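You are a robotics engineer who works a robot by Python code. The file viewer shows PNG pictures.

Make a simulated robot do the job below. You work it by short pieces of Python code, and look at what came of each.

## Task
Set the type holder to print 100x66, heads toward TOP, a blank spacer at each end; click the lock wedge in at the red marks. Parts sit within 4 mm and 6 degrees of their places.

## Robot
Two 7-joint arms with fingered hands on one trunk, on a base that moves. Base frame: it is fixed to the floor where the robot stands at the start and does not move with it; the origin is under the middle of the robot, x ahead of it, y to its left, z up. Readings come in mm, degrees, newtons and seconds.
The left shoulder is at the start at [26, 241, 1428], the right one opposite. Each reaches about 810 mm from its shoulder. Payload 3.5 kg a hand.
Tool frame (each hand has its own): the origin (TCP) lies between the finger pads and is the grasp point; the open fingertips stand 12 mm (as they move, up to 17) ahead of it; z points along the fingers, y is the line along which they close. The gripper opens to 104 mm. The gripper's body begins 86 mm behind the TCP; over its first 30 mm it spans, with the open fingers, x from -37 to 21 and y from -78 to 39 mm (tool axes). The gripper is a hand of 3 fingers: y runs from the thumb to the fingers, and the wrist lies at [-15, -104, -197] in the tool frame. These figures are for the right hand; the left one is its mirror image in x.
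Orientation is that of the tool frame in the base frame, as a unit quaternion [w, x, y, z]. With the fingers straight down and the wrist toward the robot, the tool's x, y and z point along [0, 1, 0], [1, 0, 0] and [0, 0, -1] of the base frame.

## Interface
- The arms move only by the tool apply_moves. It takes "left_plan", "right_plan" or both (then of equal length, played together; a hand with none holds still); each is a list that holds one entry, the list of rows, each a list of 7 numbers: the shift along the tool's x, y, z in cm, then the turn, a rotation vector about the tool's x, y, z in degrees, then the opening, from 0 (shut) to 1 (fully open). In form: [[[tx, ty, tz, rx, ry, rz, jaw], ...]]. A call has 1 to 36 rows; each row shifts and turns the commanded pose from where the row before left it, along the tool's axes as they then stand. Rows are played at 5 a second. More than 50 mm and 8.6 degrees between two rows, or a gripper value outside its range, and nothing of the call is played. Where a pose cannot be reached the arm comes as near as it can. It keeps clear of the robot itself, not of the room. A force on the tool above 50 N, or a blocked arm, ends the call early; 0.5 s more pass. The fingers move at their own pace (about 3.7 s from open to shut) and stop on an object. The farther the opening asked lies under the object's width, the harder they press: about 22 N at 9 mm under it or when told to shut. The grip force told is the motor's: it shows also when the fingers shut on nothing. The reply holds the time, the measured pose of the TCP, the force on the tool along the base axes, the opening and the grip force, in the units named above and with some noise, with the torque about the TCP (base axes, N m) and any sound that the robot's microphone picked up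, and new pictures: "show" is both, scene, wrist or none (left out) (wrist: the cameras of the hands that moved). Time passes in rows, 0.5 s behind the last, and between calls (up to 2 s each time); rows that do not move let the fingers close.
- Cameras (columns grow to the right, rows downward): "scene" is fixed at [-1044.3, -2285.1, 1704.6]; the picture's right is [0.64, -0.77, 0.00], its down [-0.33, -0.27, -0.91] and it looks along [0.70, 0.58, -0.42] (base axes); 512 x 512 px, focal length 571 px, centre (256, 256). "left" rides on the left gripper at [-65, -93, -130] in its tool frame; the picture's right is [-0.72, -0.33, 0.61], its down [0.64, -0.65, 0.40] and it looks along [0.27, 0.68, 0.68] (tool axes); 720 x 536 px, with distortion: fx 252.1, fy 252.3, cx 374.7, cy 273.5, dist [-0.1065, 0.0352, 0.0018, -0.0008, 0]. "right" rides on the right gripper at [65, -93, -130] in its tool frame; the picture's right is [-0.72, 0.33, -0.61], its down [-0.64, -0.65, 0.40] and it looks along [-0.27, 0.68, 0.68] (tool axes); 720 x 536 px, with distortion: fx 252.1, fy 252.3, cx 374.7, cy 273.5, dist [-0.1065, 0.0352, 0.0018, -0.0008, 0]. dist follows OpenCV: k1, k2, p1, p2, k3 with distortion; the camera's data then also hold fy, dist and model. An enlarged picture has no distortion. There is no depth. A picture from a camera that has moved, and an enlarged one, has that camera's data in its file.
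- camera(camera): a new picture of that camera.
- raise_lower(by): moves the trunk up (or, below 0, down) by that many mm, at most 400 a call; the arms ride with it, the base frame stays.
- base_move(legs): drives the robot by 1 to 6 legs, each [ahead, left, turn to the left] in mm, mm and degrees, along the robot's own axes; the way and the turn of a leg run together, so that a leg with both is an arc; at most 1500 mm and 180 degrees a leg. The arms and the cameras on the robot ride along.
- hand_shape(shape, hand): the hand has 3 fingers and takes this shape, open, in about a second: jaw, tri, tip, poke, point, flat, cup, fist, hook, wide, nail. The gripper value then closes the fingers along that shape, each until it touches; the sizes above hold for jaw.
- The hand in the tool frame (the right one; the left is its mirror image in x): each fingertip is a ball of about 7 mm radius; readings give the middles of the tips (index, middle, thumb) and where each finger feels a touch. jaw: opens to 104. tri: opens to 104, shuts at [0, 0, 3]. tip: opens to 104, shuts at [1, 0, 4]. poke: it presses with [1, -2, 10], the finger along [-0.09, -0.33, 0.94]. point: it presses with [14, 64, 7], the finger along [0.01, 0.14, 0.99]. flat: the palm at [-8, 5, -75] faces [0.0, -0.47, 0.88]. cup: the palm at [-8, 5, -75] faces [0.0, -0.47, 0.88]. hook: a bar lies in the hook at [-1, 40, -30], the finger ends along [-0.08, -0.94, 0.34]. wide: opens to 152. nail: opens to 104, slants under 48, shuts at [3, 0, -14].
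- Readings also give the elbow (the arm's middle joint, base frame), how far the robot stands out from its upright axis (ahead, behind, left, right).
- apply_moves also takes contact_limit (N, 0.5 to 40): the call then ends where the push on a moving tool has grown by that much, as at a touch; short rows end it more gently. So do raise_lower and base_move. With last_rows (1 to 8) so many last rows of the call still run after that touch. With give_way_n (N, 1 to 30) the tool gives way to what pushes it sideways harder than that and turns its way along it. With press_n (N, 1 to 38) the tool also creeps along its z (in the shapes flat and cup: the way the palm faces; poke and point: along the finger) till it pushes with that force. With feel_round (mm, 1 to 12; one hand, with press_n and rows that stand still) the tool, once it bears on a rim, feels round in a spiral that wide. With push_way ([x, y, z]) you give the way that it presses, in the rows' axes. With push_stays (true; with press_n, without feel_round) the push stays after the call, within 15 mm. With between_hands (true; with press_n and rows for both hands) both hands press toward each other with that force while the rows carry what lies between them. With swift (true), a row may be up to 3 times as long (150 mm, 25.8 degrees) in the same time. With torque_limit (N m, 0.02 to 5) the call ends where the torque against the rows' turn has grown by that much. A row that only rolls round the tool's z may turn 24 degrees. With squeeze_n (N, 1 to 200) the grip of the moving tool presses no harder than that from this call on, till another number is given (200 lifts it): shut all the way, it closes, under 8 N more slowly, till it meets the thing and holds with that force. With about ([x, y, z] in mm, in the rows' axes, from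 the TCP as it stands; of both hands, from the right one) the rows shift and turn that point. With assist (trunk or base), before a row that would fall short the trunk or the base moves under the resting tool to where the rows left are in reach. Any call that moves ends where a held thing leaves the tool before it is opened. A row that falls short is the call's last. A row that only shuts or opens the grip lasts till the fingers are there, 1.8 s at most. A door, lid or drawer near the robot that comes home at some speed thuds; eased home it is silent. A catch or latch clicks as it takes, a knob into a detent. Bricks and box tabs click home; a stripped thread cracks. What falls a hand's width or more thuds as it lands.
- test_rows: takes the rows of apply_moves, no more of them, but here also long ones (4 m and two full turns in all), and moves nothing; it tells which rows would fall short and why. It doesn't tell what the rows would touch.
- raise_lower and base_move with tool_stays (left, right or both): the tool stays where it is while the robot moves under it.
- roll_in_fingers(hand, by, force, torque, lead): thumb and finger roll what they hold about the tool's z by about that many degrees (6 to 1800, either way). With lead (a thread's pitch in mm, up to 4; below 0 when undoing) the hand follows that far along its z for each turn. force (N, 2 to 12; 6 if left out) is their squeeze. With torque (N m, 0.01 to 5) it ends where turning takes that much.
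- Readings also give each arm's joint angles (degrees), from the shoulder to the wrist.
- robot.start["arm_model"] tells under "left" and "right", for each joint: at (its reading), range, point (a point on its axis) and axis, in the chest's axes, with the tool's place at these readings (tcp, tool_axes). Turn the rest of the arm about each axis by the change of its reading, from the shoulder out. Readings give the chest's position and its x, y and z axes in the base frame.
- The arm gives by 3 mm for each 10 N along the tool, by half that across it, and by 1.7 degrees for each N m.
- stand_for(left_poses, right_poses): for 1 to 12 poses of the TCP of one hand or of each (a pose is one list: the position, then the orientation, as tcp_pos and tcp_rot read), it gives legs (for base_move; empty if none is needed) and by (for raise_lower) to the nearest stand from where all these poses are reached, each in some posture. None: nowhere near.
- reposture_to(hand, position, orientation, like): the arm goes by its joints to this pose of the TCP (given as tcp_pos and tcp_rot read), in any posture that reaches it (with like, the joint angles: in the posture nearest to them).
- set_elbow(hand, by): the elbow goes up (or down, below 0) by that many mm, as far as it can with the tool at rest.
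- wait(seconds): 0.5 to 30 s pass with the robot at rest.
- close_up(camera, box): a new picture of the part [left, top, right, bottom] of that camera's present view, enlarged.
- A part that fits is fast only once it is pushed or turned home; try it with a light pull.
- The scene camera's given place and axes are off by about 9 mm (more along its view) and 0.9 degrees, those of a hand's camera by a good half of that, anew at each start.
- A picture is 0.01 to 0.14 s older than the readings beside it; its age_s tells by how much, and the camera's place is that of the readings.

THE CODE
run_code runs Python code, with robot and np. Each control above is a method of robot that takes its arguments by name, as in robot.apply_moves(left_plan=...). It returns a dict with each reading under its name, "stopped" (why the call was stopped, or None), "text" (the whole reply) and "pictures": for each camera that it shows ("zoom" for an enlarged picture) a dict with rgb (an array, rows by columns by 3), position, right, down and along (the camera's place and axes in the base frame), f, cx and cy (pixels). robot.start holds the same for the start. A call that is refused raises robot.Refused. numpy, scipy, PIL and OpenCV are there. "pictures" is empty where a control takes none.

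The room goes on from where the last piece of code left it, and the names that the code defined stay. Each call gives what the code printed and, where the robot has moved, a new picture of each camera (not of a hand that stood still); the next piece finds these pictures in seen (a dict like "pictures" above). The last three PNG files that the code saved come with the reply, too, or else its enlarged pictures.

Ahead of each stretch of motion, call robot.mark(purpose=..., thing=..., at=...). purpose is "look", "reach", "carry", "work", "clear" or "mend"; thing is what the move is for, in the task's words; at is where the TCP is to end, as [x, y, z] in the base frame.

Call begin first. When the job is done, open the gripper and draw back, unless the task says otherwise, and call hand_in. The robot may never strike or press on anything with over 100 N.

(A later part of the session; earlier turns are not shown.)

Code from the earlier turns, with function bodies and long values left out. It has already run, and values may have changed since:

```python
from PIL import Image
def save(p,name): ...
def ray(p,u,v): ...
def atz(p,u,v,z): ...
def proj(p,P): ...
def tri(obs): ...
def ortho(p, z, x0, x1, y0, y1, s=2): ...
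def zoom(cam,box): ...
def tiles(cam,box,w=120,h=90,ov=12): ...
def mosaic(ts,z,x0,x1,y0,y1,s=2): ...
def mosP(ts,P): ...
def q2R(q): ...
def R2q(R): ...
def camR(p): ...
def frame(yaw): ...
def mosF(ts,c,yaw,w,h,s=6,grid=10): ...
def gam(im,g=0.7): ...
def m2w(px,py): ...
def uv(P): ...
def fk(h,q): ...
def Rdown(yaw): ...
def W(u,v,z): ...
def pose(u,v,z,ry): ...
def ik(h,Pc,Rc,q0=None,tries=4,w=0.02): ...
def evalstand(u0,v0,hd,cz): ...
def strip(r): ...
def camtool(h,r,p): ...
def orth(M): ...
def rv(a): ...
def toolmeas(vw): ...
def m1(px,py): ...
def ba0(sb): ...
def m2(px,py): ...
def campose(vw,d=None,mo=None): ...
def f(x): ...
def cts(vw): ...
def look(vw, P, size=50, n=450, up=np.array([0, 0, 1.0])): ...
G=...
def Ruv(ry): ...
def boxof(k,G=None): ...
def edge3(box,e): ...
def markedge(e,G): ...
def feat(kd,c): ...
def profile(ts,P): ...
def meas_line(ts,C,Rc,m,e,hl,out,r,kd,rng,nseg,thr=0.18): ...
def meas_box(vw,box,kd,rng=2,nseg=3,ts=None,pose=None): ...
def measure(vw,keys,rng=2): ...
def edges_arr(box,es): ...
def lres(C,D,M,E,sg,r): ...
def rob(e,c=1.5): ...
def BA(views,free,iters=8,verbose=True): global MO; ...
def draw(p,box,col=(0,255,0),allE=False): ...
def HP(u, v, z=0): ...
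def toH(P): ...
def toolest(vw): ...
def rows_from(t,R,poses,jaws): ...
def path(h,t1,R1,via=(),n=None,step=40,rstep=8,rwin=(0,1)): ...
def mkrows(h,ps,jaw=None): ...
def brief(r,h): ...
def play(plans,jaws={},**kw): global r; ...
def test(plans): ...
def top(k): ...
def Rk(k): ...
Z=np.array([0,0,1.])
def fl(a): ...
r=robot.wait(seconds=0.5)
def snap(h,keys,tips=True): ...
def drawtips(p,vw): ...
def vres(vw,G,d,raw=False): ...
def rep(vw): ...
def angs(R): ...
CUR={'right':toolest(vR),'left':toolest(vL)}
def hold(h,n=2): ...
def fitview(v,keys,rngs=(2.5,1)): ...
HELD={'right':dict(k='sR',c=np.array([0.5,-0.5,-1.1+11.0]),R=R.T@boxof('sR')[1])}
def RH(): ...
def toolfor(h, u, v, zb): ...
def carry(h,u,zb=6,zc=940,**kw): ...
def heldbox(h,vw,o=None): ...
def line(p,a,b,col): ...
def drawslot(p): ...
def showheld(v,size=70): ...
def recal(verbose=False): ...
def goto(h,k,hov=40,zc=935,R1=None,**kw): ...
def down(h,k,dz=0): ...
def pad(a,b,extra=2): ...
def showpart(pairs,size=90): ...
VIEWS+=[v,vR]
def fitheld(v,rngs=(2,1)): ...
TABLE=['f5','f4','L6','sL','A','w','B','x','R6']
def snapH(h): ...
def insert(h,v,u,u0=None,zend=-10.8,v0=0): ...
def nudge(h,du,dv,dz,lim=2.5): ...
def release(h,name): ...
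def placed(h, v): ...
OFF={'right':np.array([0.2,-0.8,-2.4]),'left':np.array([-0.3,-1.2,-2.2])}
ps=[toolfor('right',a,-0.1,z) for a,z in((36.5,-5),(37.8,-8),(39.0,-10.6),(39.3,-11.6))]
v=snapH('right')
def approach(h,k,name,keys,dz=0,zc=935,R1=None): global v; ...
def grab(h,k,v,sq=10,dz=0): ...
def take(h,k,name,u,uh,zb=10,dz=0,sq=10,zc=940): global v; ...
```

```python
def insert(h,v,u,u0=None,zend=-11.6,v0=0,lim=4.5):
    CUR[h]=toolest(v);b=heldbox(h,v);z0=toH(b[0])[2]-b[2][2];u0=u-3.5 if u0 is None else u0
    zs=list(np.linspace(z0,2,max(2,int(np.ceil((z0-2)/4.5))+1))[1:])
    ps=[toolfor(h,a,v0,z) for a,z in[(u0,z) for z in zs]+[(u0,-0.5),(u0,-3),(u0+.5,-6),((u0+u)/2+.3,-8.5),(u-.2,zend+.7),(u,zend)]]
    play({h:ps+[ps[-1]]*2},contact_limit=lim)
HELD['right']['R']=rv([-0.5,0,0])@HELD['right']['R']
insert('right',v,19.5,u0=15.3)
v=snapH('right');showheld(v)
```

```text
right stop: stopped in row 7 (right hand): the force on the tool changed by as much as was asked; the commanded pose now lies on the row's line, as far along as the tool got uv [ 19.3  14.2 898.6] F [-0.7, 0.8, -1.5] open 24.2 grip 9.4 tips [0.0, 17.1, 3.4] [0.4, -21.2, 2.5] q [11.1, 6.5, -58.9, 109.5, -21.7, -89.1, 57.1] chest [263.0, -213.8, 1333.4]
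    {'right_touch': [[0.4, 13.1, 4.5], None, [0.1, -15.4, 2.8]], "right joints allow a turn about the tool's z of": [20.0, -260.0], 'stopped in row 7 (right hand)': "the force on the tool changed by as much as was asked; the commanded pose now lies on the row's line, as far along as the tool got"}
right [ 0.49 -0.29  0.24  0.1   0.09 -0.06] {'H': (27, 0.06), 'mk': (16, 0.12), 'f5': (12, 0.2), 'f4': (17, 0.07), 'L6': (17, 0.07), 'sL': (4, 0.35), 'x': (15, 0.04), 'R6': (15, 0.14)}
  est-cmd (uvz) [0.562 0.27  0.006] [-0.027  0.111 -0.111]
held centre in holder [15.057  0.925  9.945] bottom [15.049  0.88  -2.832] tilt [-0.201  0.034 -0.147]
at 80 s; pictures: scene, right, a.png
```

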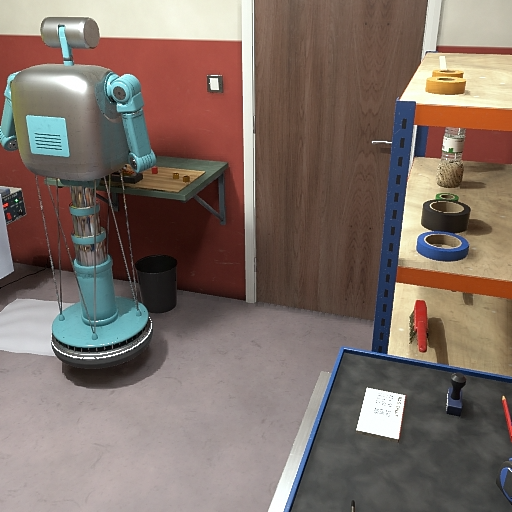

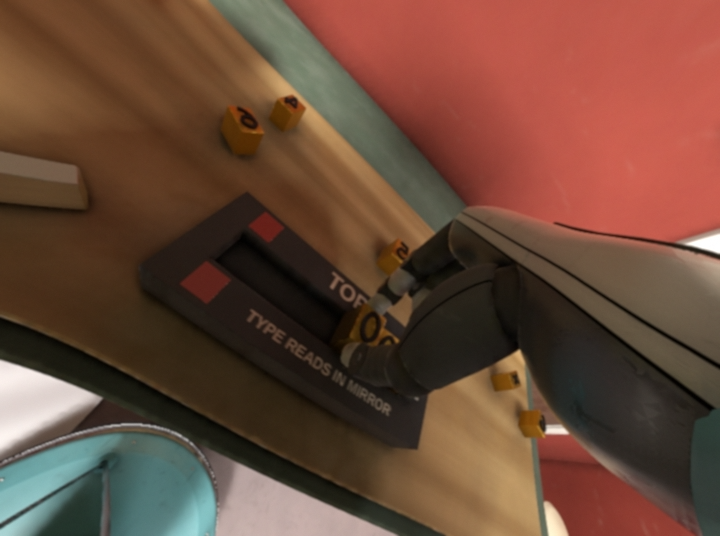

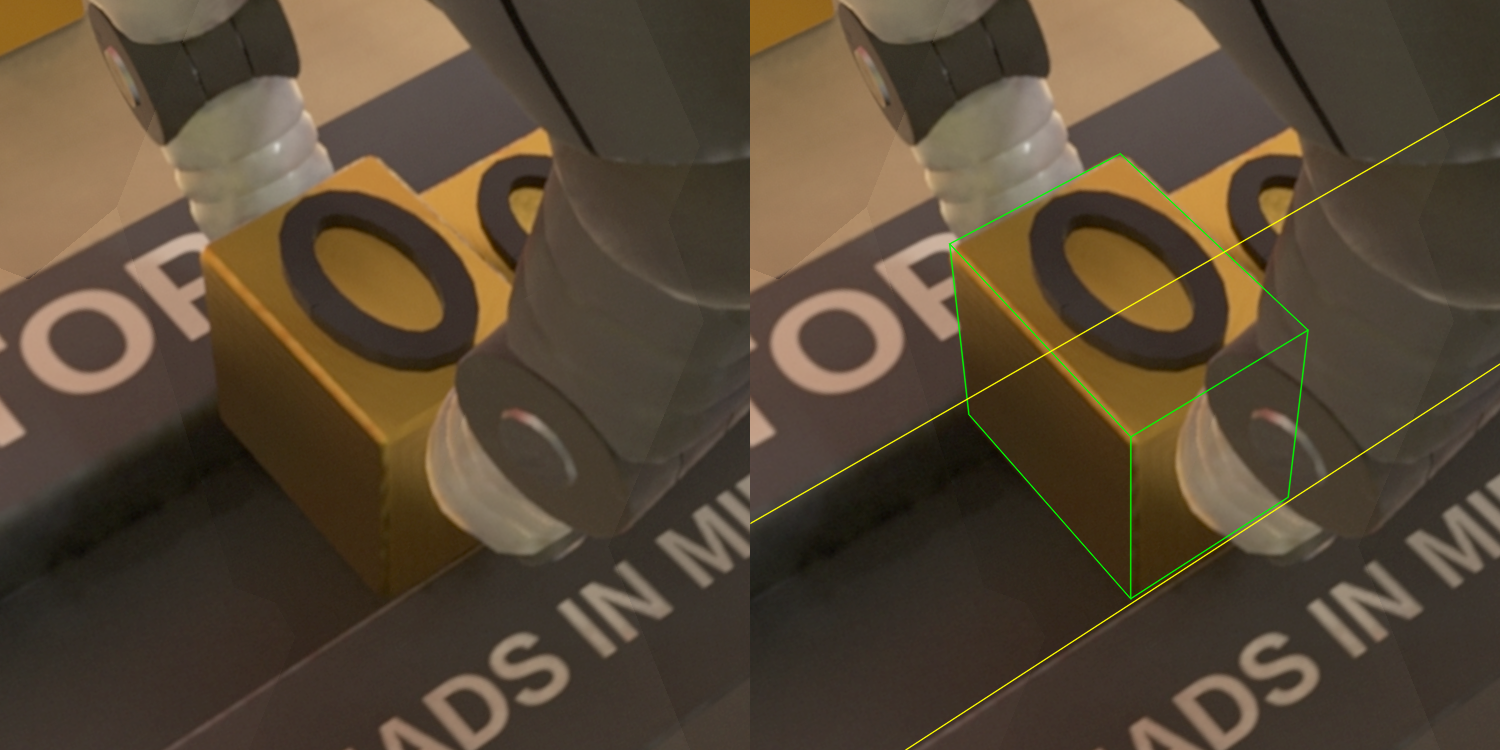

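```python
HELD['right']['c'][1]-=0.65
CUR['right']=toolest(v)
ps=[toolfor('right',a,-0.3,z) for a,z in((15.8,-5.3),(17.5,-8.2),(19.2,-10.6),(19.6,-11.6))]
play({'right':ps+[ps[-1]]*2},contact_limit=5)
v=snapH('right');showheld(v)
```

```text
right stop: None uv [ 22.8  14.2 890.3] F [-0.49, 1.14, -1.27] open 24.2 grip 9.5 tips [0.0, 17.1, 3.4] [0.0, -20.1, 3.1] q [10.6, 7.2, -58.7, 108.7, -21.8, -87.4, 57.7] chest [263.0, -213.6, 1333.4]
    {'right_touch': [[0.1, 13.4, 4.0], None, [0.2, -15.1, 2.6]], "right joints allow a turn about the tool's z of": [20.0, -260.0]}
right [-0.37  0.35  0.2   0.1   0.11 -0.07] {'H': (27, 0.06), 'mk': (16, 0.13), 'f5': (14, 0.21), 'f4': (17, 0.05), 'L6': (16, 0.04), 'sL': (3, 0.62), 'x': (15, 0.09), 'R6': (15, 0.09)}
  est-cmd (uvz) [-1.26   0.534  0.4  ] [-0.22   0.071 -0.159]
held centre in holder [18.324  0.196  1.584] bottom [ 18.308   0.147 -11.194] tilt [-0.22   0.071 -0.159]
at 81 s; pictures: scene, right, a.png
```

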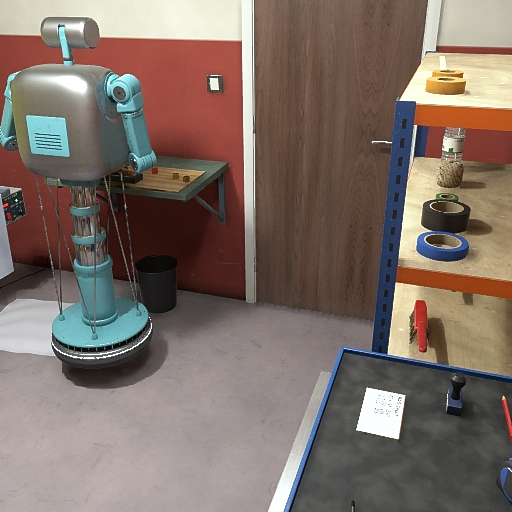

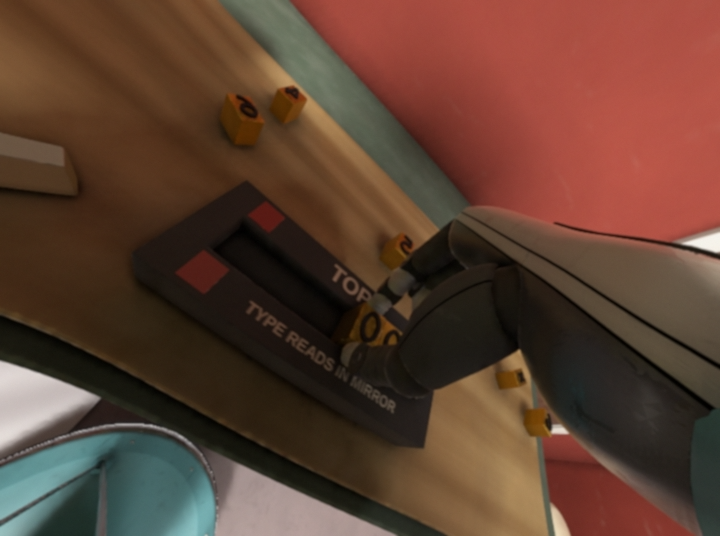

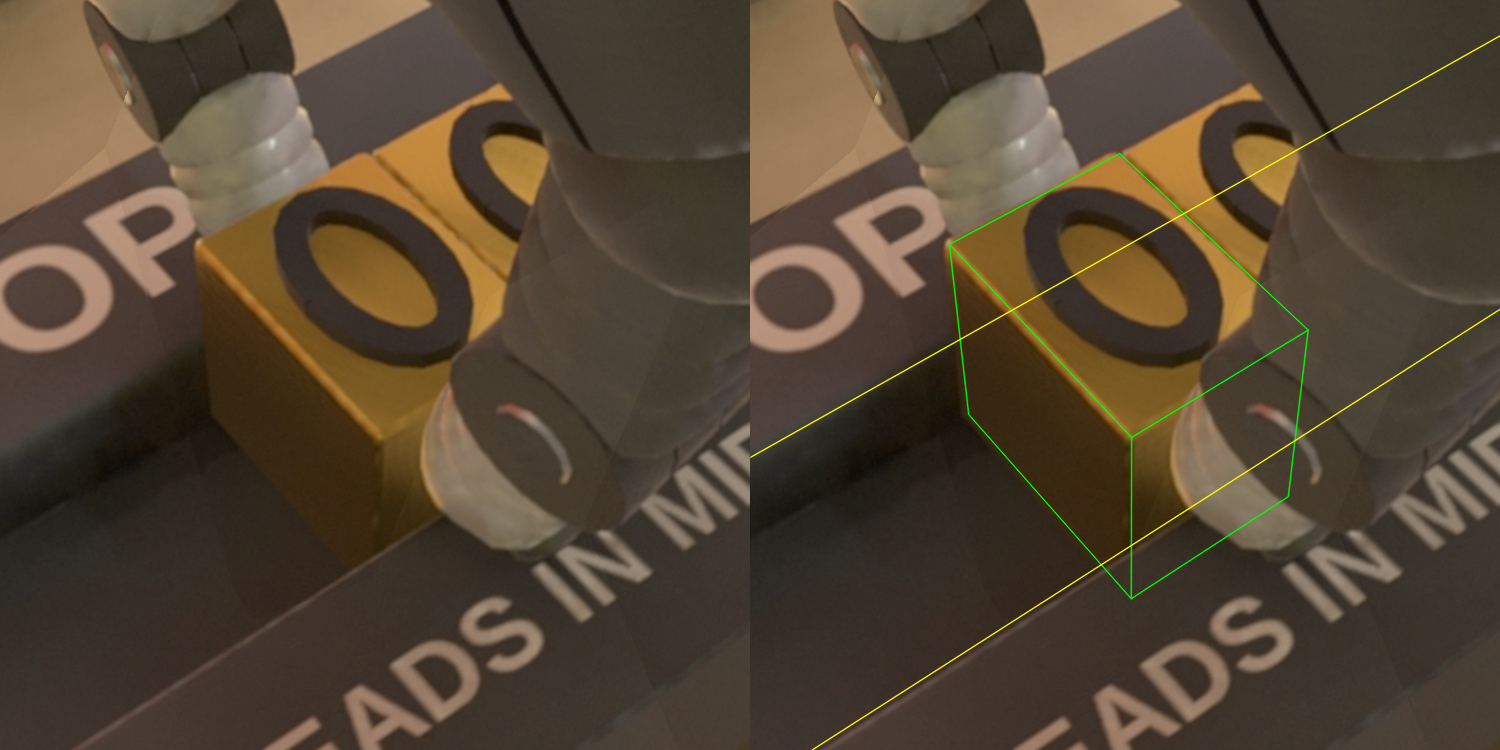

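```python
release('right','type 0')
v=snapH('right');placed('right',v);Image.open('a.png').save('b.png')
ps=goto('right','x',30);test({'right':ps+[(top('x')-3*Z,Rk('x'))]})
approach('right','x','type x',['x','R6','w'])
```

```text
right stop: None uv [ 22.8  14.3 890.3] F [-0.18, 0.29, -0.27] open 42.4 grip 0.1 tips [0.0, 28.9, 3.2] [-0.3, -29.9, 3.0] q [10.6, 7.2, -58.7, 108.7, -21.8, -87.4, 57.7] chest [263.0, -213.8, 1333.4]
    {"right joints allow a turn about the tool's z of": [20.0, -260.0]}
right [-0.46  0.46  0.06  0.1   0.07 -0.08] {'H': (26, 0.06), 'mk': (16, 0.12), 'f5': (11, 0.29), 'f4': (17, 0.06), 'L6': (16, 0.04), 'sL': (3, 0.22), 'x': (15, 0.11), 'R6': (15, 0.09)}
  est-cmd (uvz) [-1.36   0.534  0.269] [-0.181  0.05  -0.174]
B@ in holder [18.66   0.829  0.778] 2.9067999152904282 11
every row is in reach
right fingertips at the last pose, as now bent (base frame): [[754.0, -296.0, 870.0], [722.0, -285.0, 922.0], [704.0, -264.0, 871.0]]
right stop: None uv [254.6 105.8 907.1] F [-0.1, -0.7, 0.4] open 42.8 grip 0.0 tips [0.0, 28.9, 3.2] [-0.3, -29.9, 3.0] q [12.7, 11.7, -27.0, 105.1, -22.0, -101.2, 74.6] chest [263.0, -213.9, 1333.4]
    {"right joints allow a turn about the tool's z of": [40.0, -270.0]}
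right [ 0.63 -0.24  0.15  0.16 -0.01 -0.09] {'x': (17, 0.11), 'R6': (7, 0.09), 'w': (8, 0.1)}
  est-cmd (uvz) [0.823 0.383 0.517] [-0.022  0.068  0.255]
right stop: None uv [255.6 106.3 874.4] F [-0.7, -0.2, -0.2] open 42.8 grip 0.0 tips [0.0, 28.9, 3.2] [-0.3, -29.9, 3.0] q [11.4, 11.0, -27.2, 99.4, -23.0, -95.7, 77.6] chest [263.0, -213.8, 1333.4]
    {"right joints allow a turn about the tool's z of": [60.0, -260.0]}
right [ 0.03  0.46  0.53  0.05 -0.02 -0.19] {'x': (15, 0.06), 'w': (5, 0.09)}
  est-cmd (uvz) [-0.052  0.585  0.998] [-0.08  -0.083 -0.292]
x top in tool [-0.316 -1.396 -1.402] [ 0.021  0.114 -0.292]
at 87 s; pictures: scene, right, b.png, a.png
```

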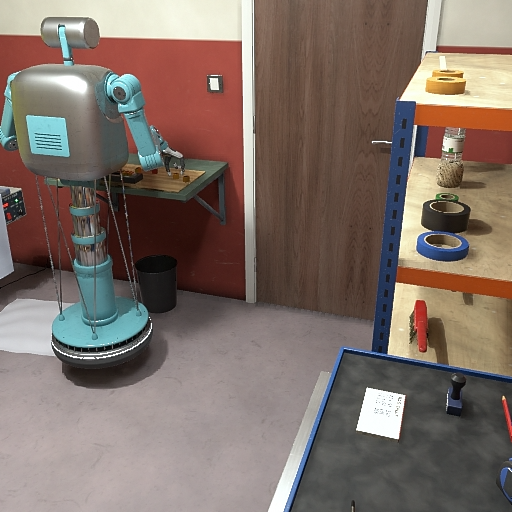

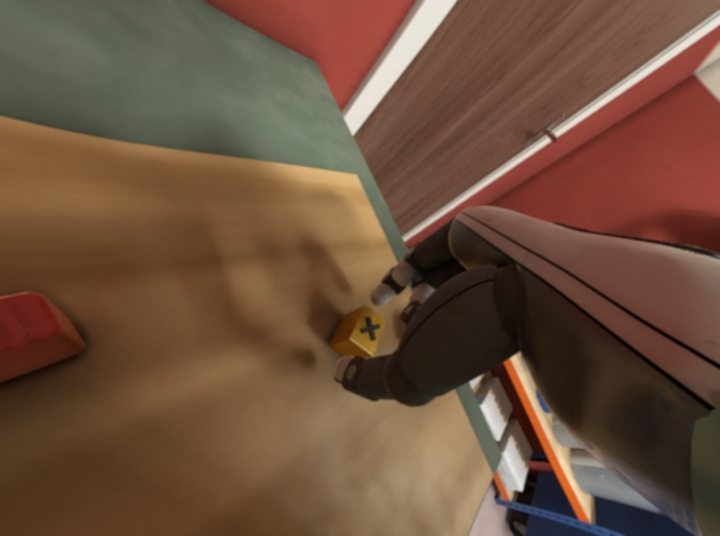

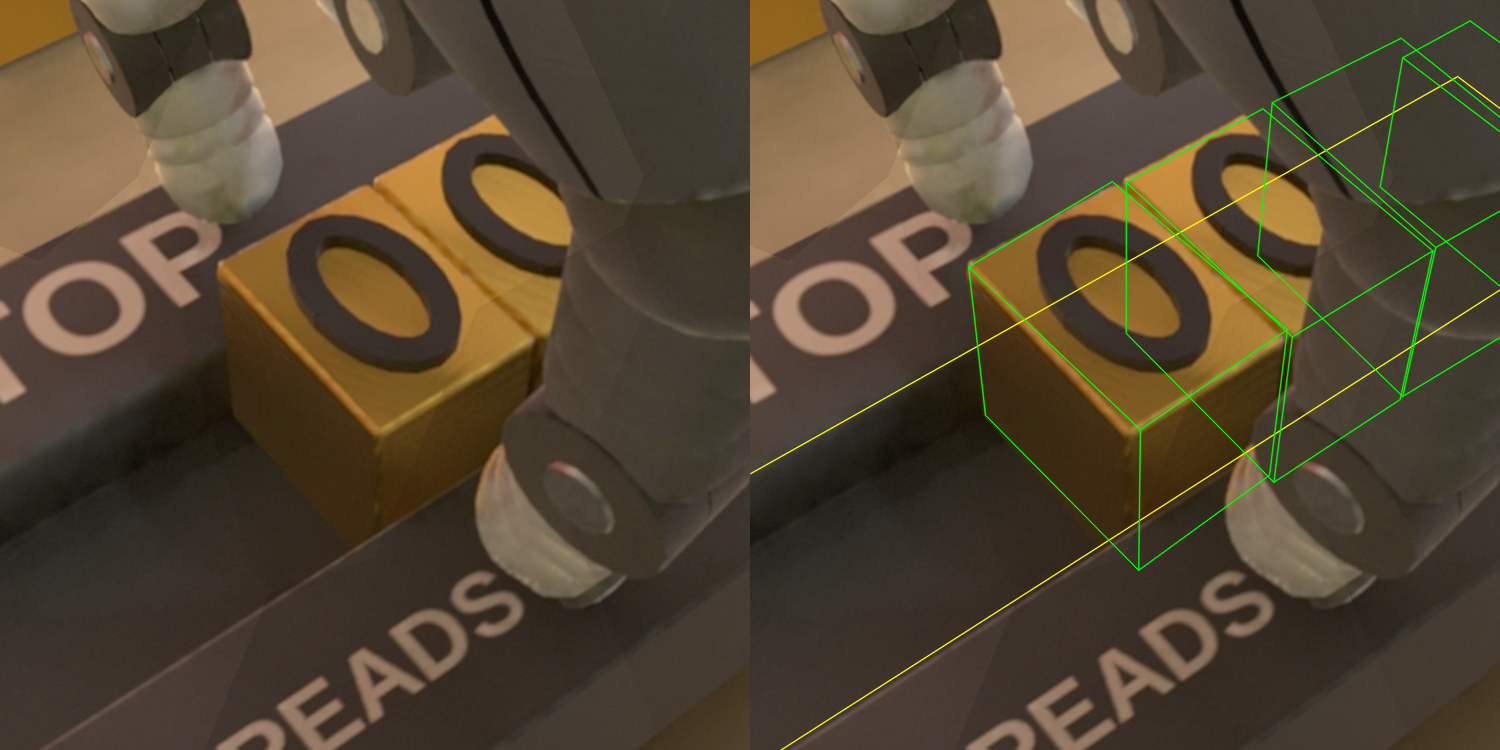

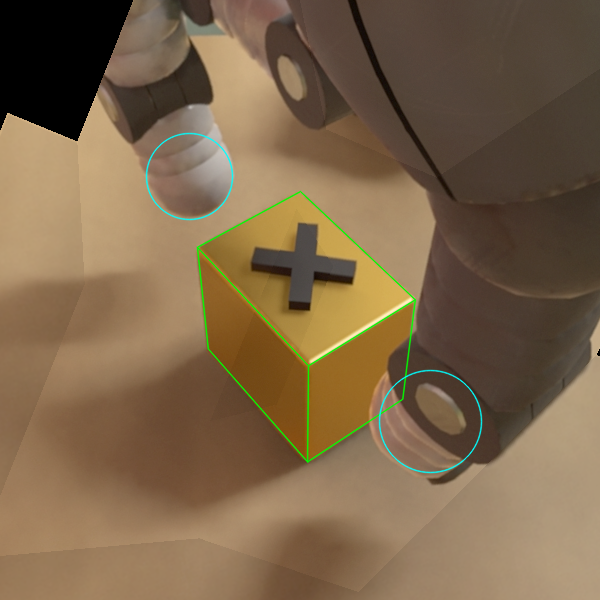

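```python
G['B@']=np.array([G['H'][0]+18.3,G['H'][1]+0.4,0.])
def grab(h,k,v,sq=10,dz=0):
    t,R=toolest(v);CUR[h]=(t,R);b=boxof(k)
    err=R.T@(top(k)-t)-OFF[h]-[0,0,dz]
    sh=R@err if np.abs(err).max()>1.15 else np.zeros(3)
    HELD[h]=dict(k=k,c=R.T@(b[0]-t-sh),R=R.T@b[1])
    play({h:[(t+sh,R)]*(3 if sh.any() else 2)},{h:0.0},squeeze_n=sq)
    ok=20<r[h+'_opening']<29 and r[h+'_gripper_force']>5
    HELD[h]['c'][1]=OFF[h][1]
    print('grabbed',ok,sh,HELD[h]['c']);return ok
take('right','x','type x',-2,-6.5)
```

```text
right stop: None uv [255.7 106.4 874.4] F [0.06, 0.14, 0.04] open 24.2 grip 10.0 tips [-0.3, 15.9, 3.9] [0.0, -20.8, 2.9] q [11.4, 11.1, -27.2, 99.5, -23.0, -95.6, 77.6] chest [263.1, -213.8, 1333.4]
    {'right_touch': [[0.4, 13.5, 4.5], None, [0.4, -15.2, 3.2]], "right joints allow a turn about the tool's z of": [60.0, -260.0]}
grabbed True [0. 0. 0.] [-0.291 -1.1   11.376]
right stop: None uv [ -2.7  12.6 911.5] F [0.02, 0.38, -1.24] open 24.1 grip 10.4 tips [-0.3, 15.9, 3.9] [0.0, -20.8, 2.9] q [12.6, 2.7, -60.3, 108.2, -22.3, -91.5, 57.0] chest [263.1, -213.8, 1333.3]
    {'right_touch': [[0.5, 12.7, 3.5], None, [0.3, -15.4, 2.6]], "right joints allow a turn about the tool's z of": [10.0, -250.0]}
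right [-0.18  0.86  0.05  0.    0.06  0.04] {'H': (27, 0.09), 'mk': (16, 0.16), 'f5': (5, 0.24), 'f4': (18, 0.06), 'L6': (18, 0.06), 'sL': (11, 0.22), 'R6': (15, 0.15)}
  est-cmd (uvz) [-1.376 -0.867 -1.122] [0.185 0.098 0.19 ]
held change [ 0.01  0.36 -0.38  1.16  0.8  -0.64] 18 0.05
held centre in holder [-7.982 -0.592 22.036] bottom [-8.181 -0.812  9.262] tilt [-0.976  0.897  0.829]
at 92 s; pictures: scene, right, a.png
```

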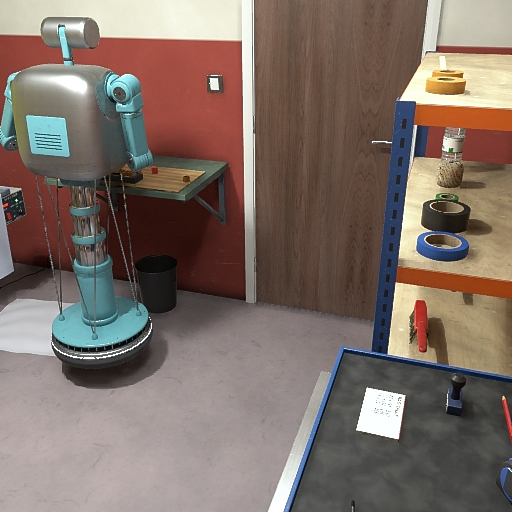

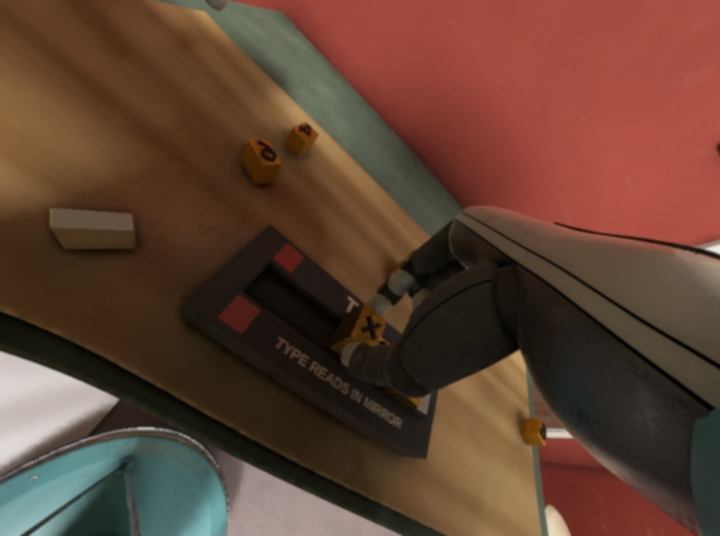

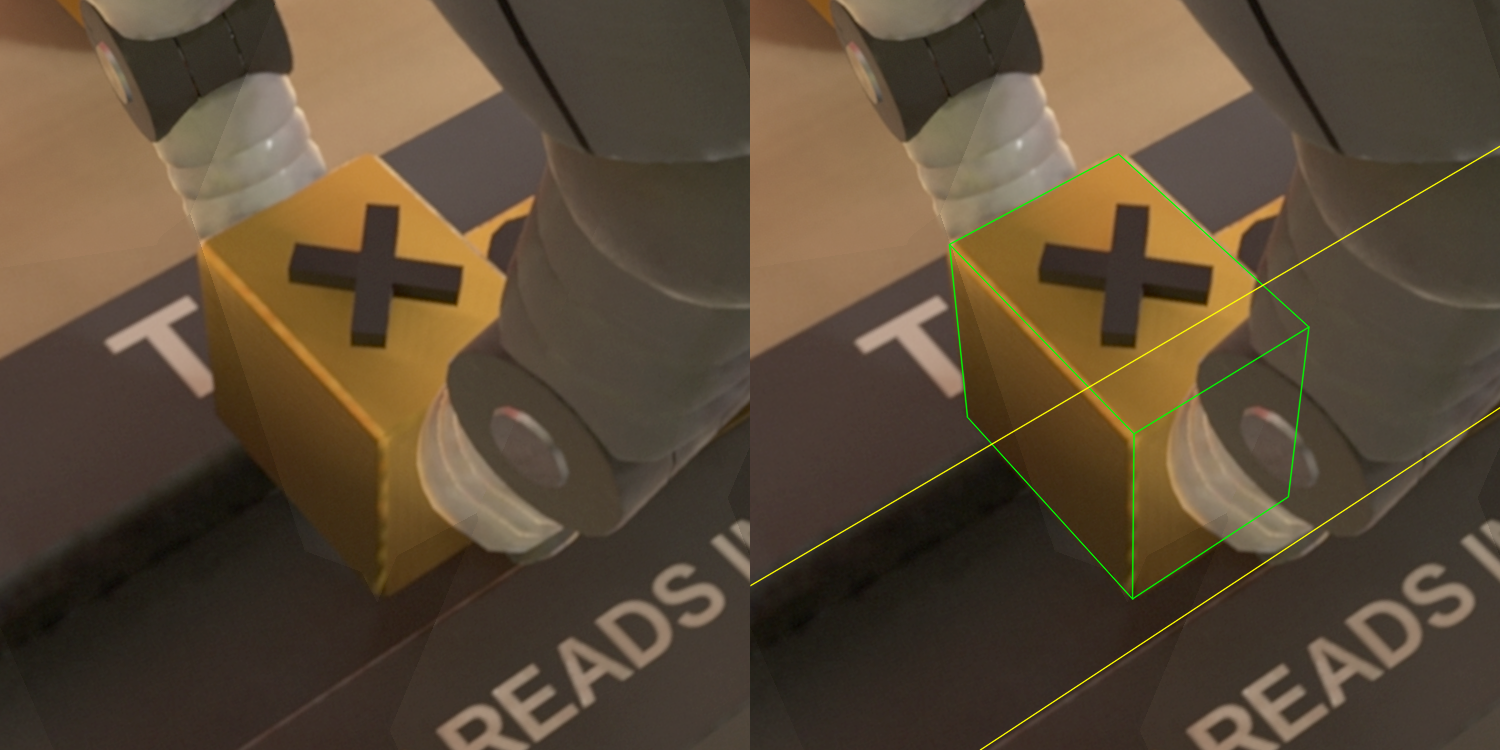

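```python
HELD['right']['R']=rv([-0.9,-0.4,0.3])@HELD['right']['R'];HELD['right']['c']+=[0,0,0.2]
insert('right',v,-0.6,u0=-4.8,v0=-0.55,lim=5)
v=snapH('right');showheld(v)
```

```text
right stop: None uv [  3.5  14.2 891.2] F [0.26, 2.45, -0.13] open 23.9 grip 9.6 tips [-0.3, 15.9, 3.9] [0.7, -19.1, 3.3] q [11.4, 4.1, -60.2, 106.0, -23.1, -88.1, 58.6] chest [263.1, -213.4, 1333.3]
    {'right_touch': [[0.4, 13.4, 4.5], None, [0.8, -16.0, 3.1]], "right joints allow a turn about the tool's z of": [10.0, -250.0]}
right [-0.38 -0.56 -0.33 -0.04  0.09 -0.08] {'H': (28, 0.09), 'mk': (16, 0.17), 'f5': (7, 0.25), 'f4': (17, 0.03), 'L6': (16, 0.05), 'sL': (8, 0.29), 'R6': (15, 0.15)}
  est-cmd (uvz) [0.182 0.213 0.234] [0.123 0.115 0.075]
held centre in holder [-0.439 -0.312  1.41 ] bottom [ -0.465  -0.285 -11.368] tilt [0.123 0.115 0.075]
at 94 s; pictures: scene, right, a.png
```

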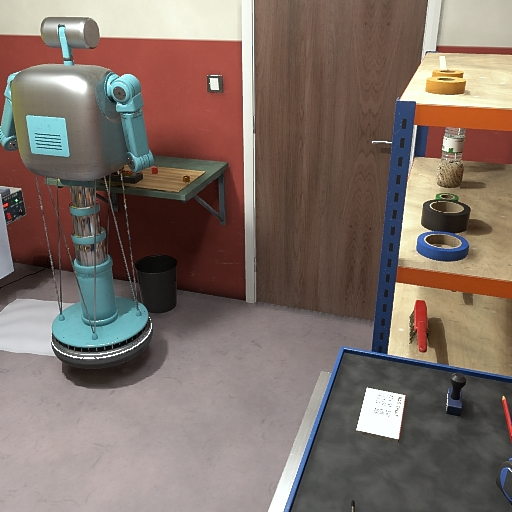

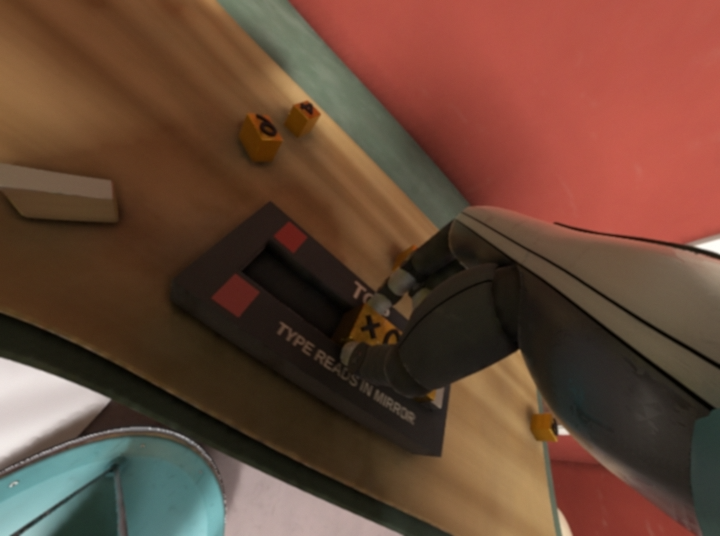

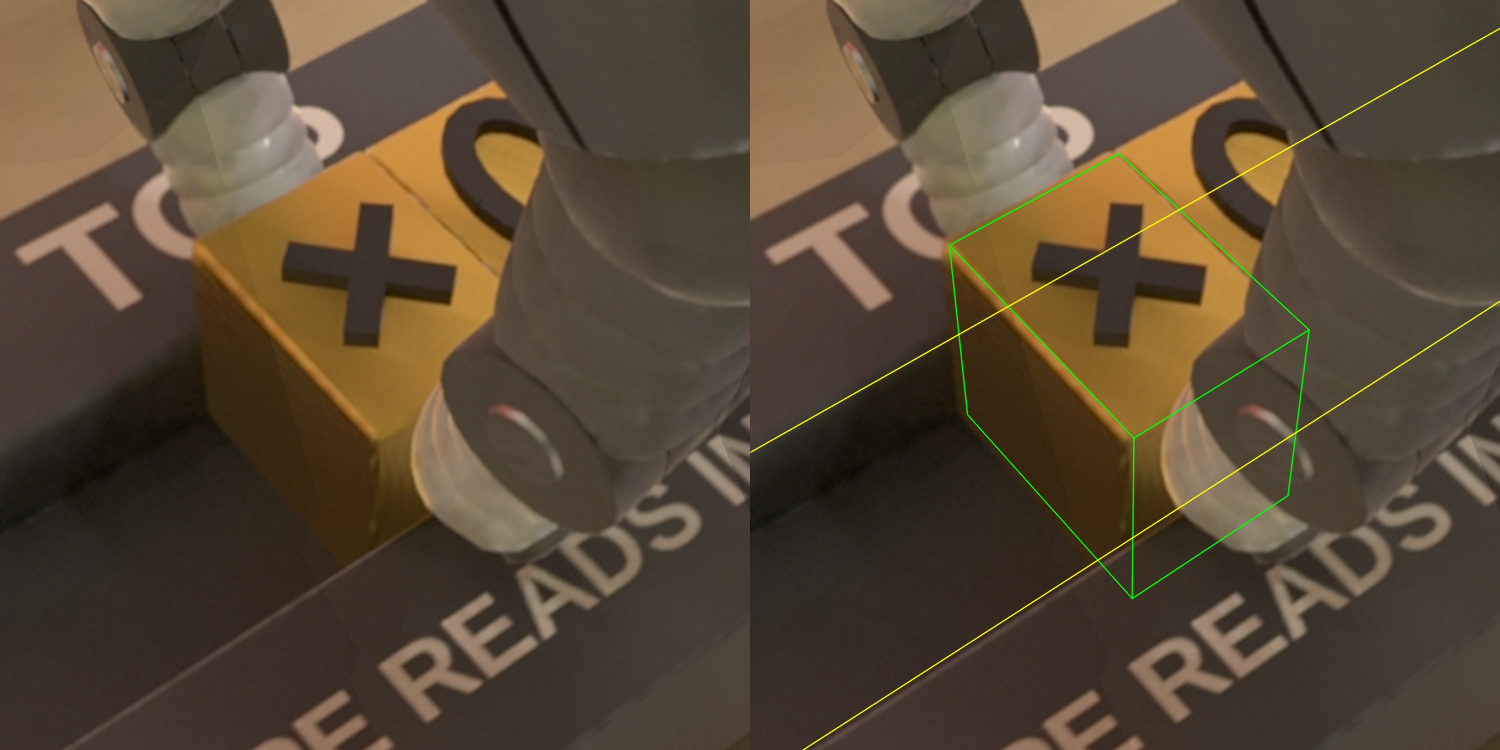

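```python
release('right','type x')
v=snapH('right');placed('right',v);Image.open('a.png').save('b.png')
approach('right','R6','type 6',['R6','w'])
```

```text
right stop: None uv [  3.9  12.8 890.2] F [0.03, 0.91, 0.14] open 42.3 grip 0.0 tips [0.1, 28.7, 4.5] [-0.2, -30.3, 2.6] q [11.5, 4.2, -60.1, 105.8, -23.0, -88.0, 58.6] chest [263.0, -213.8, 1333.3]
    {"right joints allow a turn about the tool's z of": [10.0, -250.0]}
right [ 0.38 -0.86 -0.62 -0.06  0.05 -0.04] {'H': (26, 0.07), 'mk': (16, 0.15), 'f5': (6, 0.25), 'f4': (17, 0.07), 'L6': (16, 0.03), 'sL': (8, 0.24), 'R6': (15, 0.13)}
  est-cmd (uvz) [ 1.236  0.48  -0.917] [ 0.066 -0.016  0.009]
x@ in holder [ 0.    -0.127  0.778] -0.6726532544216343 8
right stop: None uv [321.5  78.4 908.1] F [-0.1, 0.1, -0.5] open 42.4 grip 0.1 tips [0.1, 28.7, 4.5] [-0.2, -30.3, 2.6] q [1.5, 36.2, -22.2, 118.2, 1.4, -80.0, 58.8] chest [263.0, -213.9, 1333.3]
    {"right joints allow a turn about the tool's z of": [80.0, -240.0]}
right [-0.52  0.4  -0.39  0.01 -0.01  0.15] {'R6': (17, 0.07), 'w': (6, 0.02)}
  est-cmd (uvz) [ 0.282 -0.652  1.244] [-0.005 -0.158  0.239]
right stop: None uv [320.9  81.  873.2] F [0.5, -0.1, 0.5] open 42.4 grip 0.0 tips [0.1, 28.7, 4.5] [-0.2, -30.3, 2.6] q [0.8, 34.3, -23.6, 111.9, -1.4, -74.0, 59.7] chest [263.0, -213.8, 1333.4]
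    {"right joints allow a turn about the tool's z of": [190.0, -230.0]}
right [-0.37 -0.04 -0.42 -0.02 -0.   -0.01] {'R6': (17, 0.04)}
  est-cmd (uvz) [-0.349  0.751 -0.504] [ 0.002 -0.267  0.01 ]
R6 top in tool [-0.446 -1.627 -2.905] [0.115 0.241 0.01 ]
at 100 s; pictures: scene, right, b.png, a.png
```

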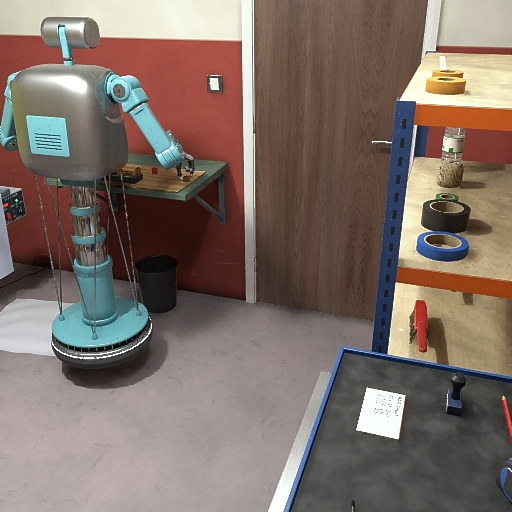

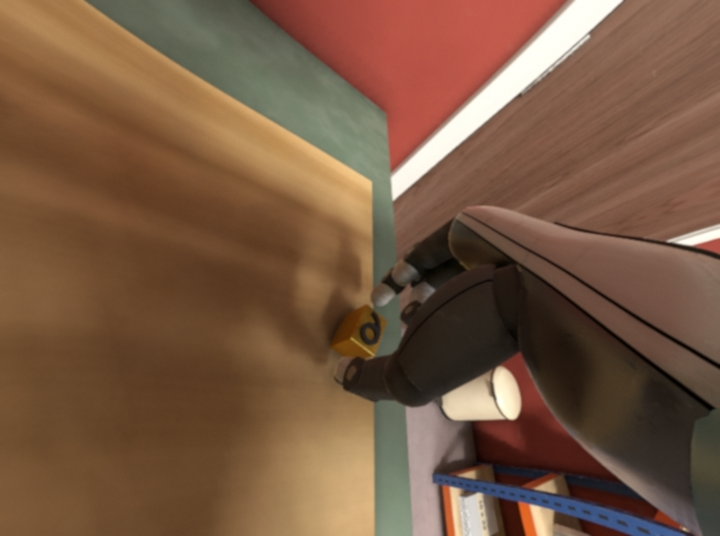

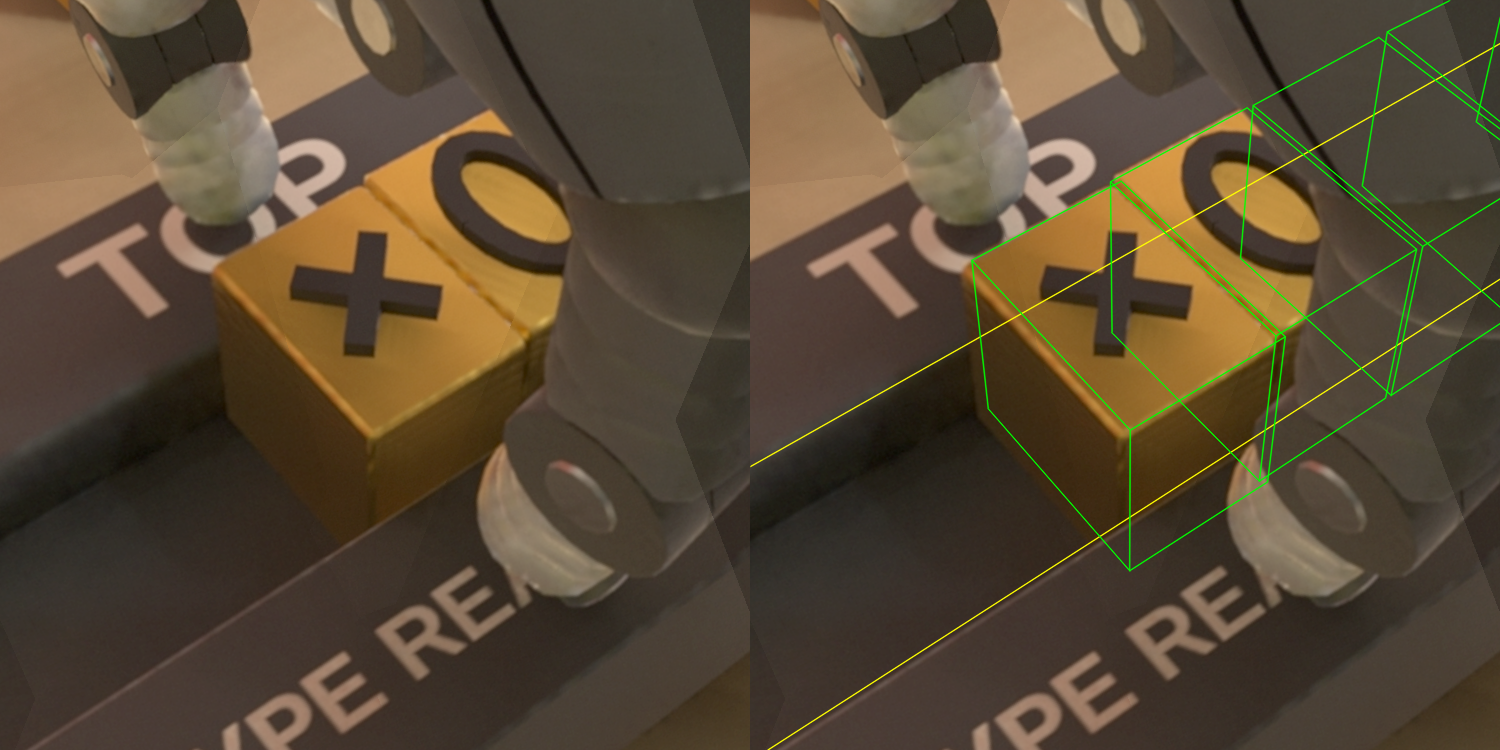

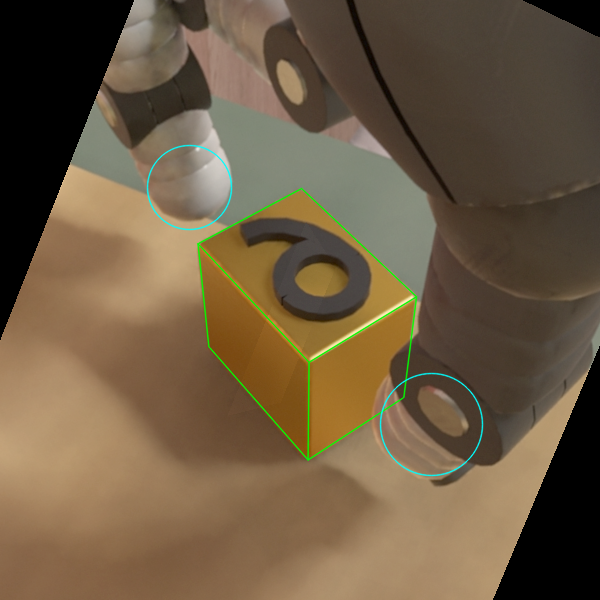

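```python
G['x@']=np.array([G['H'][0]-0.8,G['H'][1]-0.1,0.]);G['B@'][0]+=0.5
take('right','R6','type 6',-22,-25.5)
```

```text
right stop: None uv [320.6  81.  873.1] F [-0.01, 0.11, -0.08] open 21.9 grip 10.1 tips [0.2, 16.2, 3.7] [0.5, -22.3, 3.3] q [0.8, 34.3, -23.6, 111.9, -1.4, -73.9, 59.7] chest [263.1, -213.8, 1333.3]
    {'right_touch': [[1.0, 12.9, 4.1], None, [-0.6, -15.0, 3.2]], "right joints allow a turn about the tool's z of": [190.0, -230.0]}
grabbed True [0. 0. 0.] [-0.393 -1.1    9.872]
right stop: None uv [-21.7  13.6 913.9] F [0.09, -0.15, -1.2] open 21.8 grip 10.7 tips [0.2, 16.2, 3.7] [-0.7, -21.3, 3.3] q [14.2, 0.1, -61.6, 105.3, -22.1, -92.1, 58.5] chest [263.1, -213.9, 1333.9]
    {'right_touch': [[0.7, 12.4, 4.7], None, [-0.7, -16.4, 3.5]], "right joints allow a turn about the tool's z of": [10.0, -240.0]}
right [-0.27  0.41 -1.19 -0.06 -0.03 -0.02] {'H': (26, 0.09), 'mk': (16, 0.14), 'f5': (3, 0.13), 'f4': (17, 0.05), 'L6': (18, 0.05), 'sL': (12, 0.1)}
  est-cmd (uvz) [-0.158 -0.426  1.686] [-0.225  0.4   -0.216]
held change [-0.32 -1.34 -0.06  0.58  0.69 -1.  ] 16 0.04
held centre in holder [-25.489  -1.865  24.528] bottom [-25.731  -2.045  11.754] tilt [-0.802  1.091  0.78 ]
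at 106 s; pictures: scene, right, a.png
```

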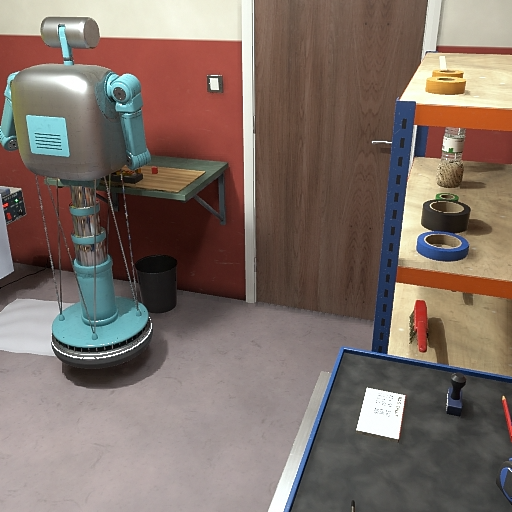

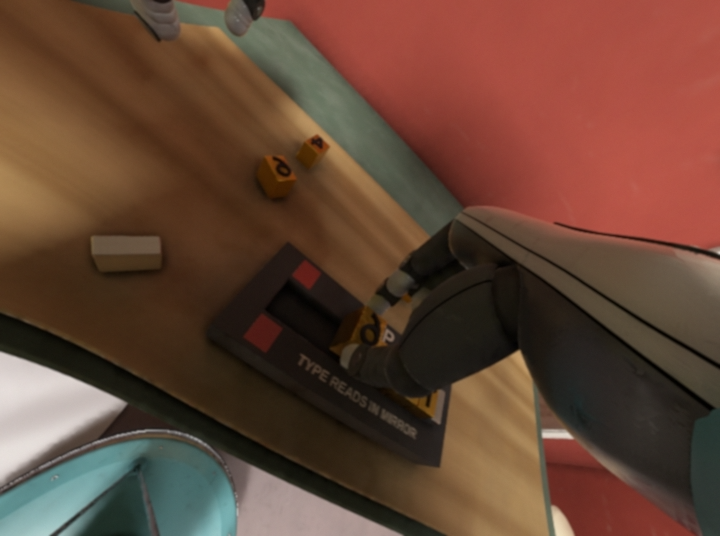

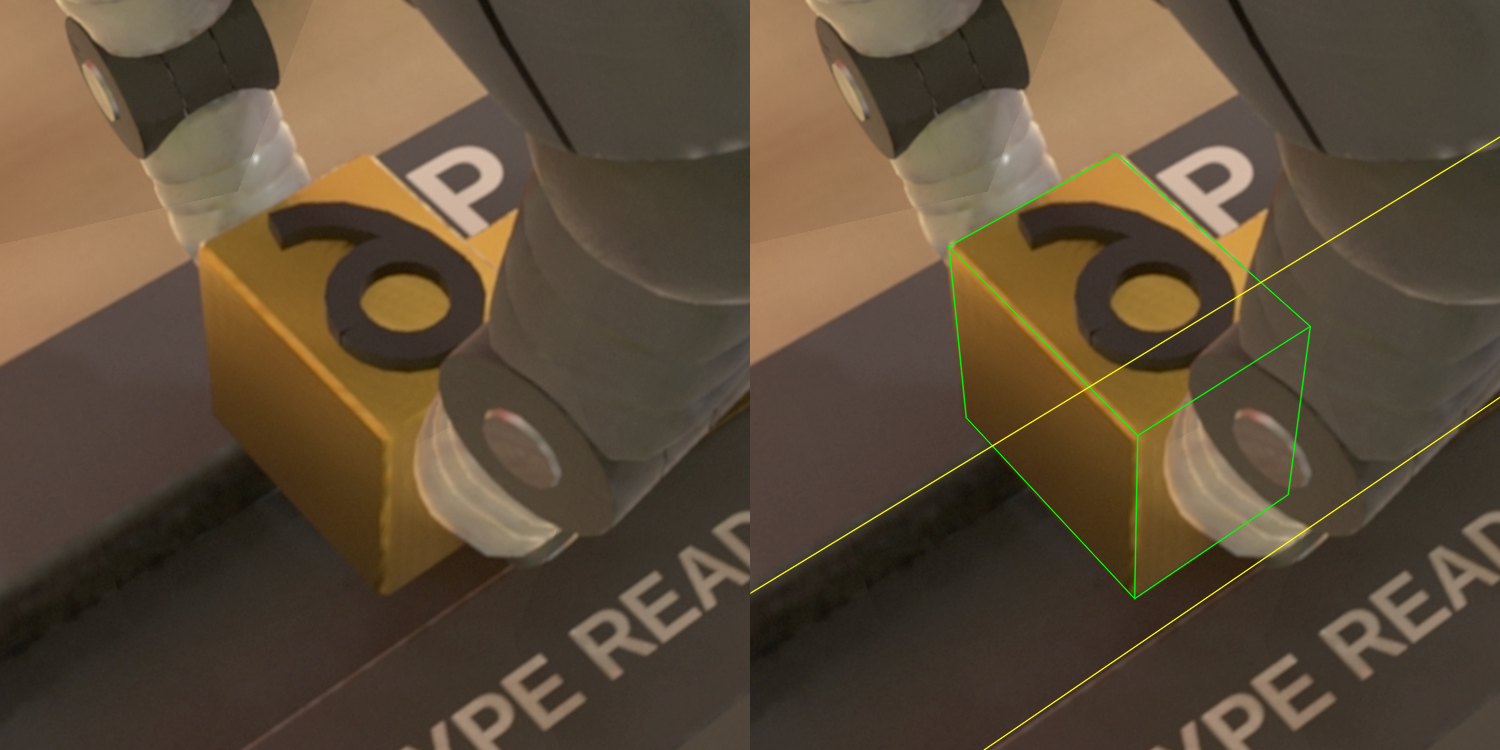

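```python
HELD['right']['R']=rv([-0.5,-0.2,0.2])@HELD['right']['R']
insert('right',v,-20.9,u0=-24.5,v0=-0.6,lim=5)
v=snapH('right');showheld(v)
```

```text
right stop: None uv [-16.7  14.9 890.9] F [-1.05, 0.74, -0.69] open 22.0 grip 9.5 tips [0.2, 16.2, 3.7] [1.1, -21.3, 2.9] q [13.5, 0.8, -61.8, 101.6, -23.3, -88.6, 60.2] chest [262.8, -213.7, 1334.0]
    {'right_touch': [[1.4, 12.5, 3.5], None, [1.4, -16.6, 2.1]], "right joints allow a turn about the tool's z of": [10.0, -240.0]}
right [-0.19  0.6  -0.66  0.   -0.08 -0.03] {'H': (28, 0.04), 'mk': (16, 0.18), 'f4': (17, 0.07), 'L6': (17, 0.05), 'sL': (10, 0.16)}
  est-cmd (uvz) [0.002 0.722 1.056] [ 0.03  -0.047  0.08 ]
held centre in holder [-20.887   0.128   2.233] bottom [-20.876   0.135 -10.545] tilt [ 0.03  -0.047  0.08 ]
at 108 s; pictures: scene, right, a.png
```

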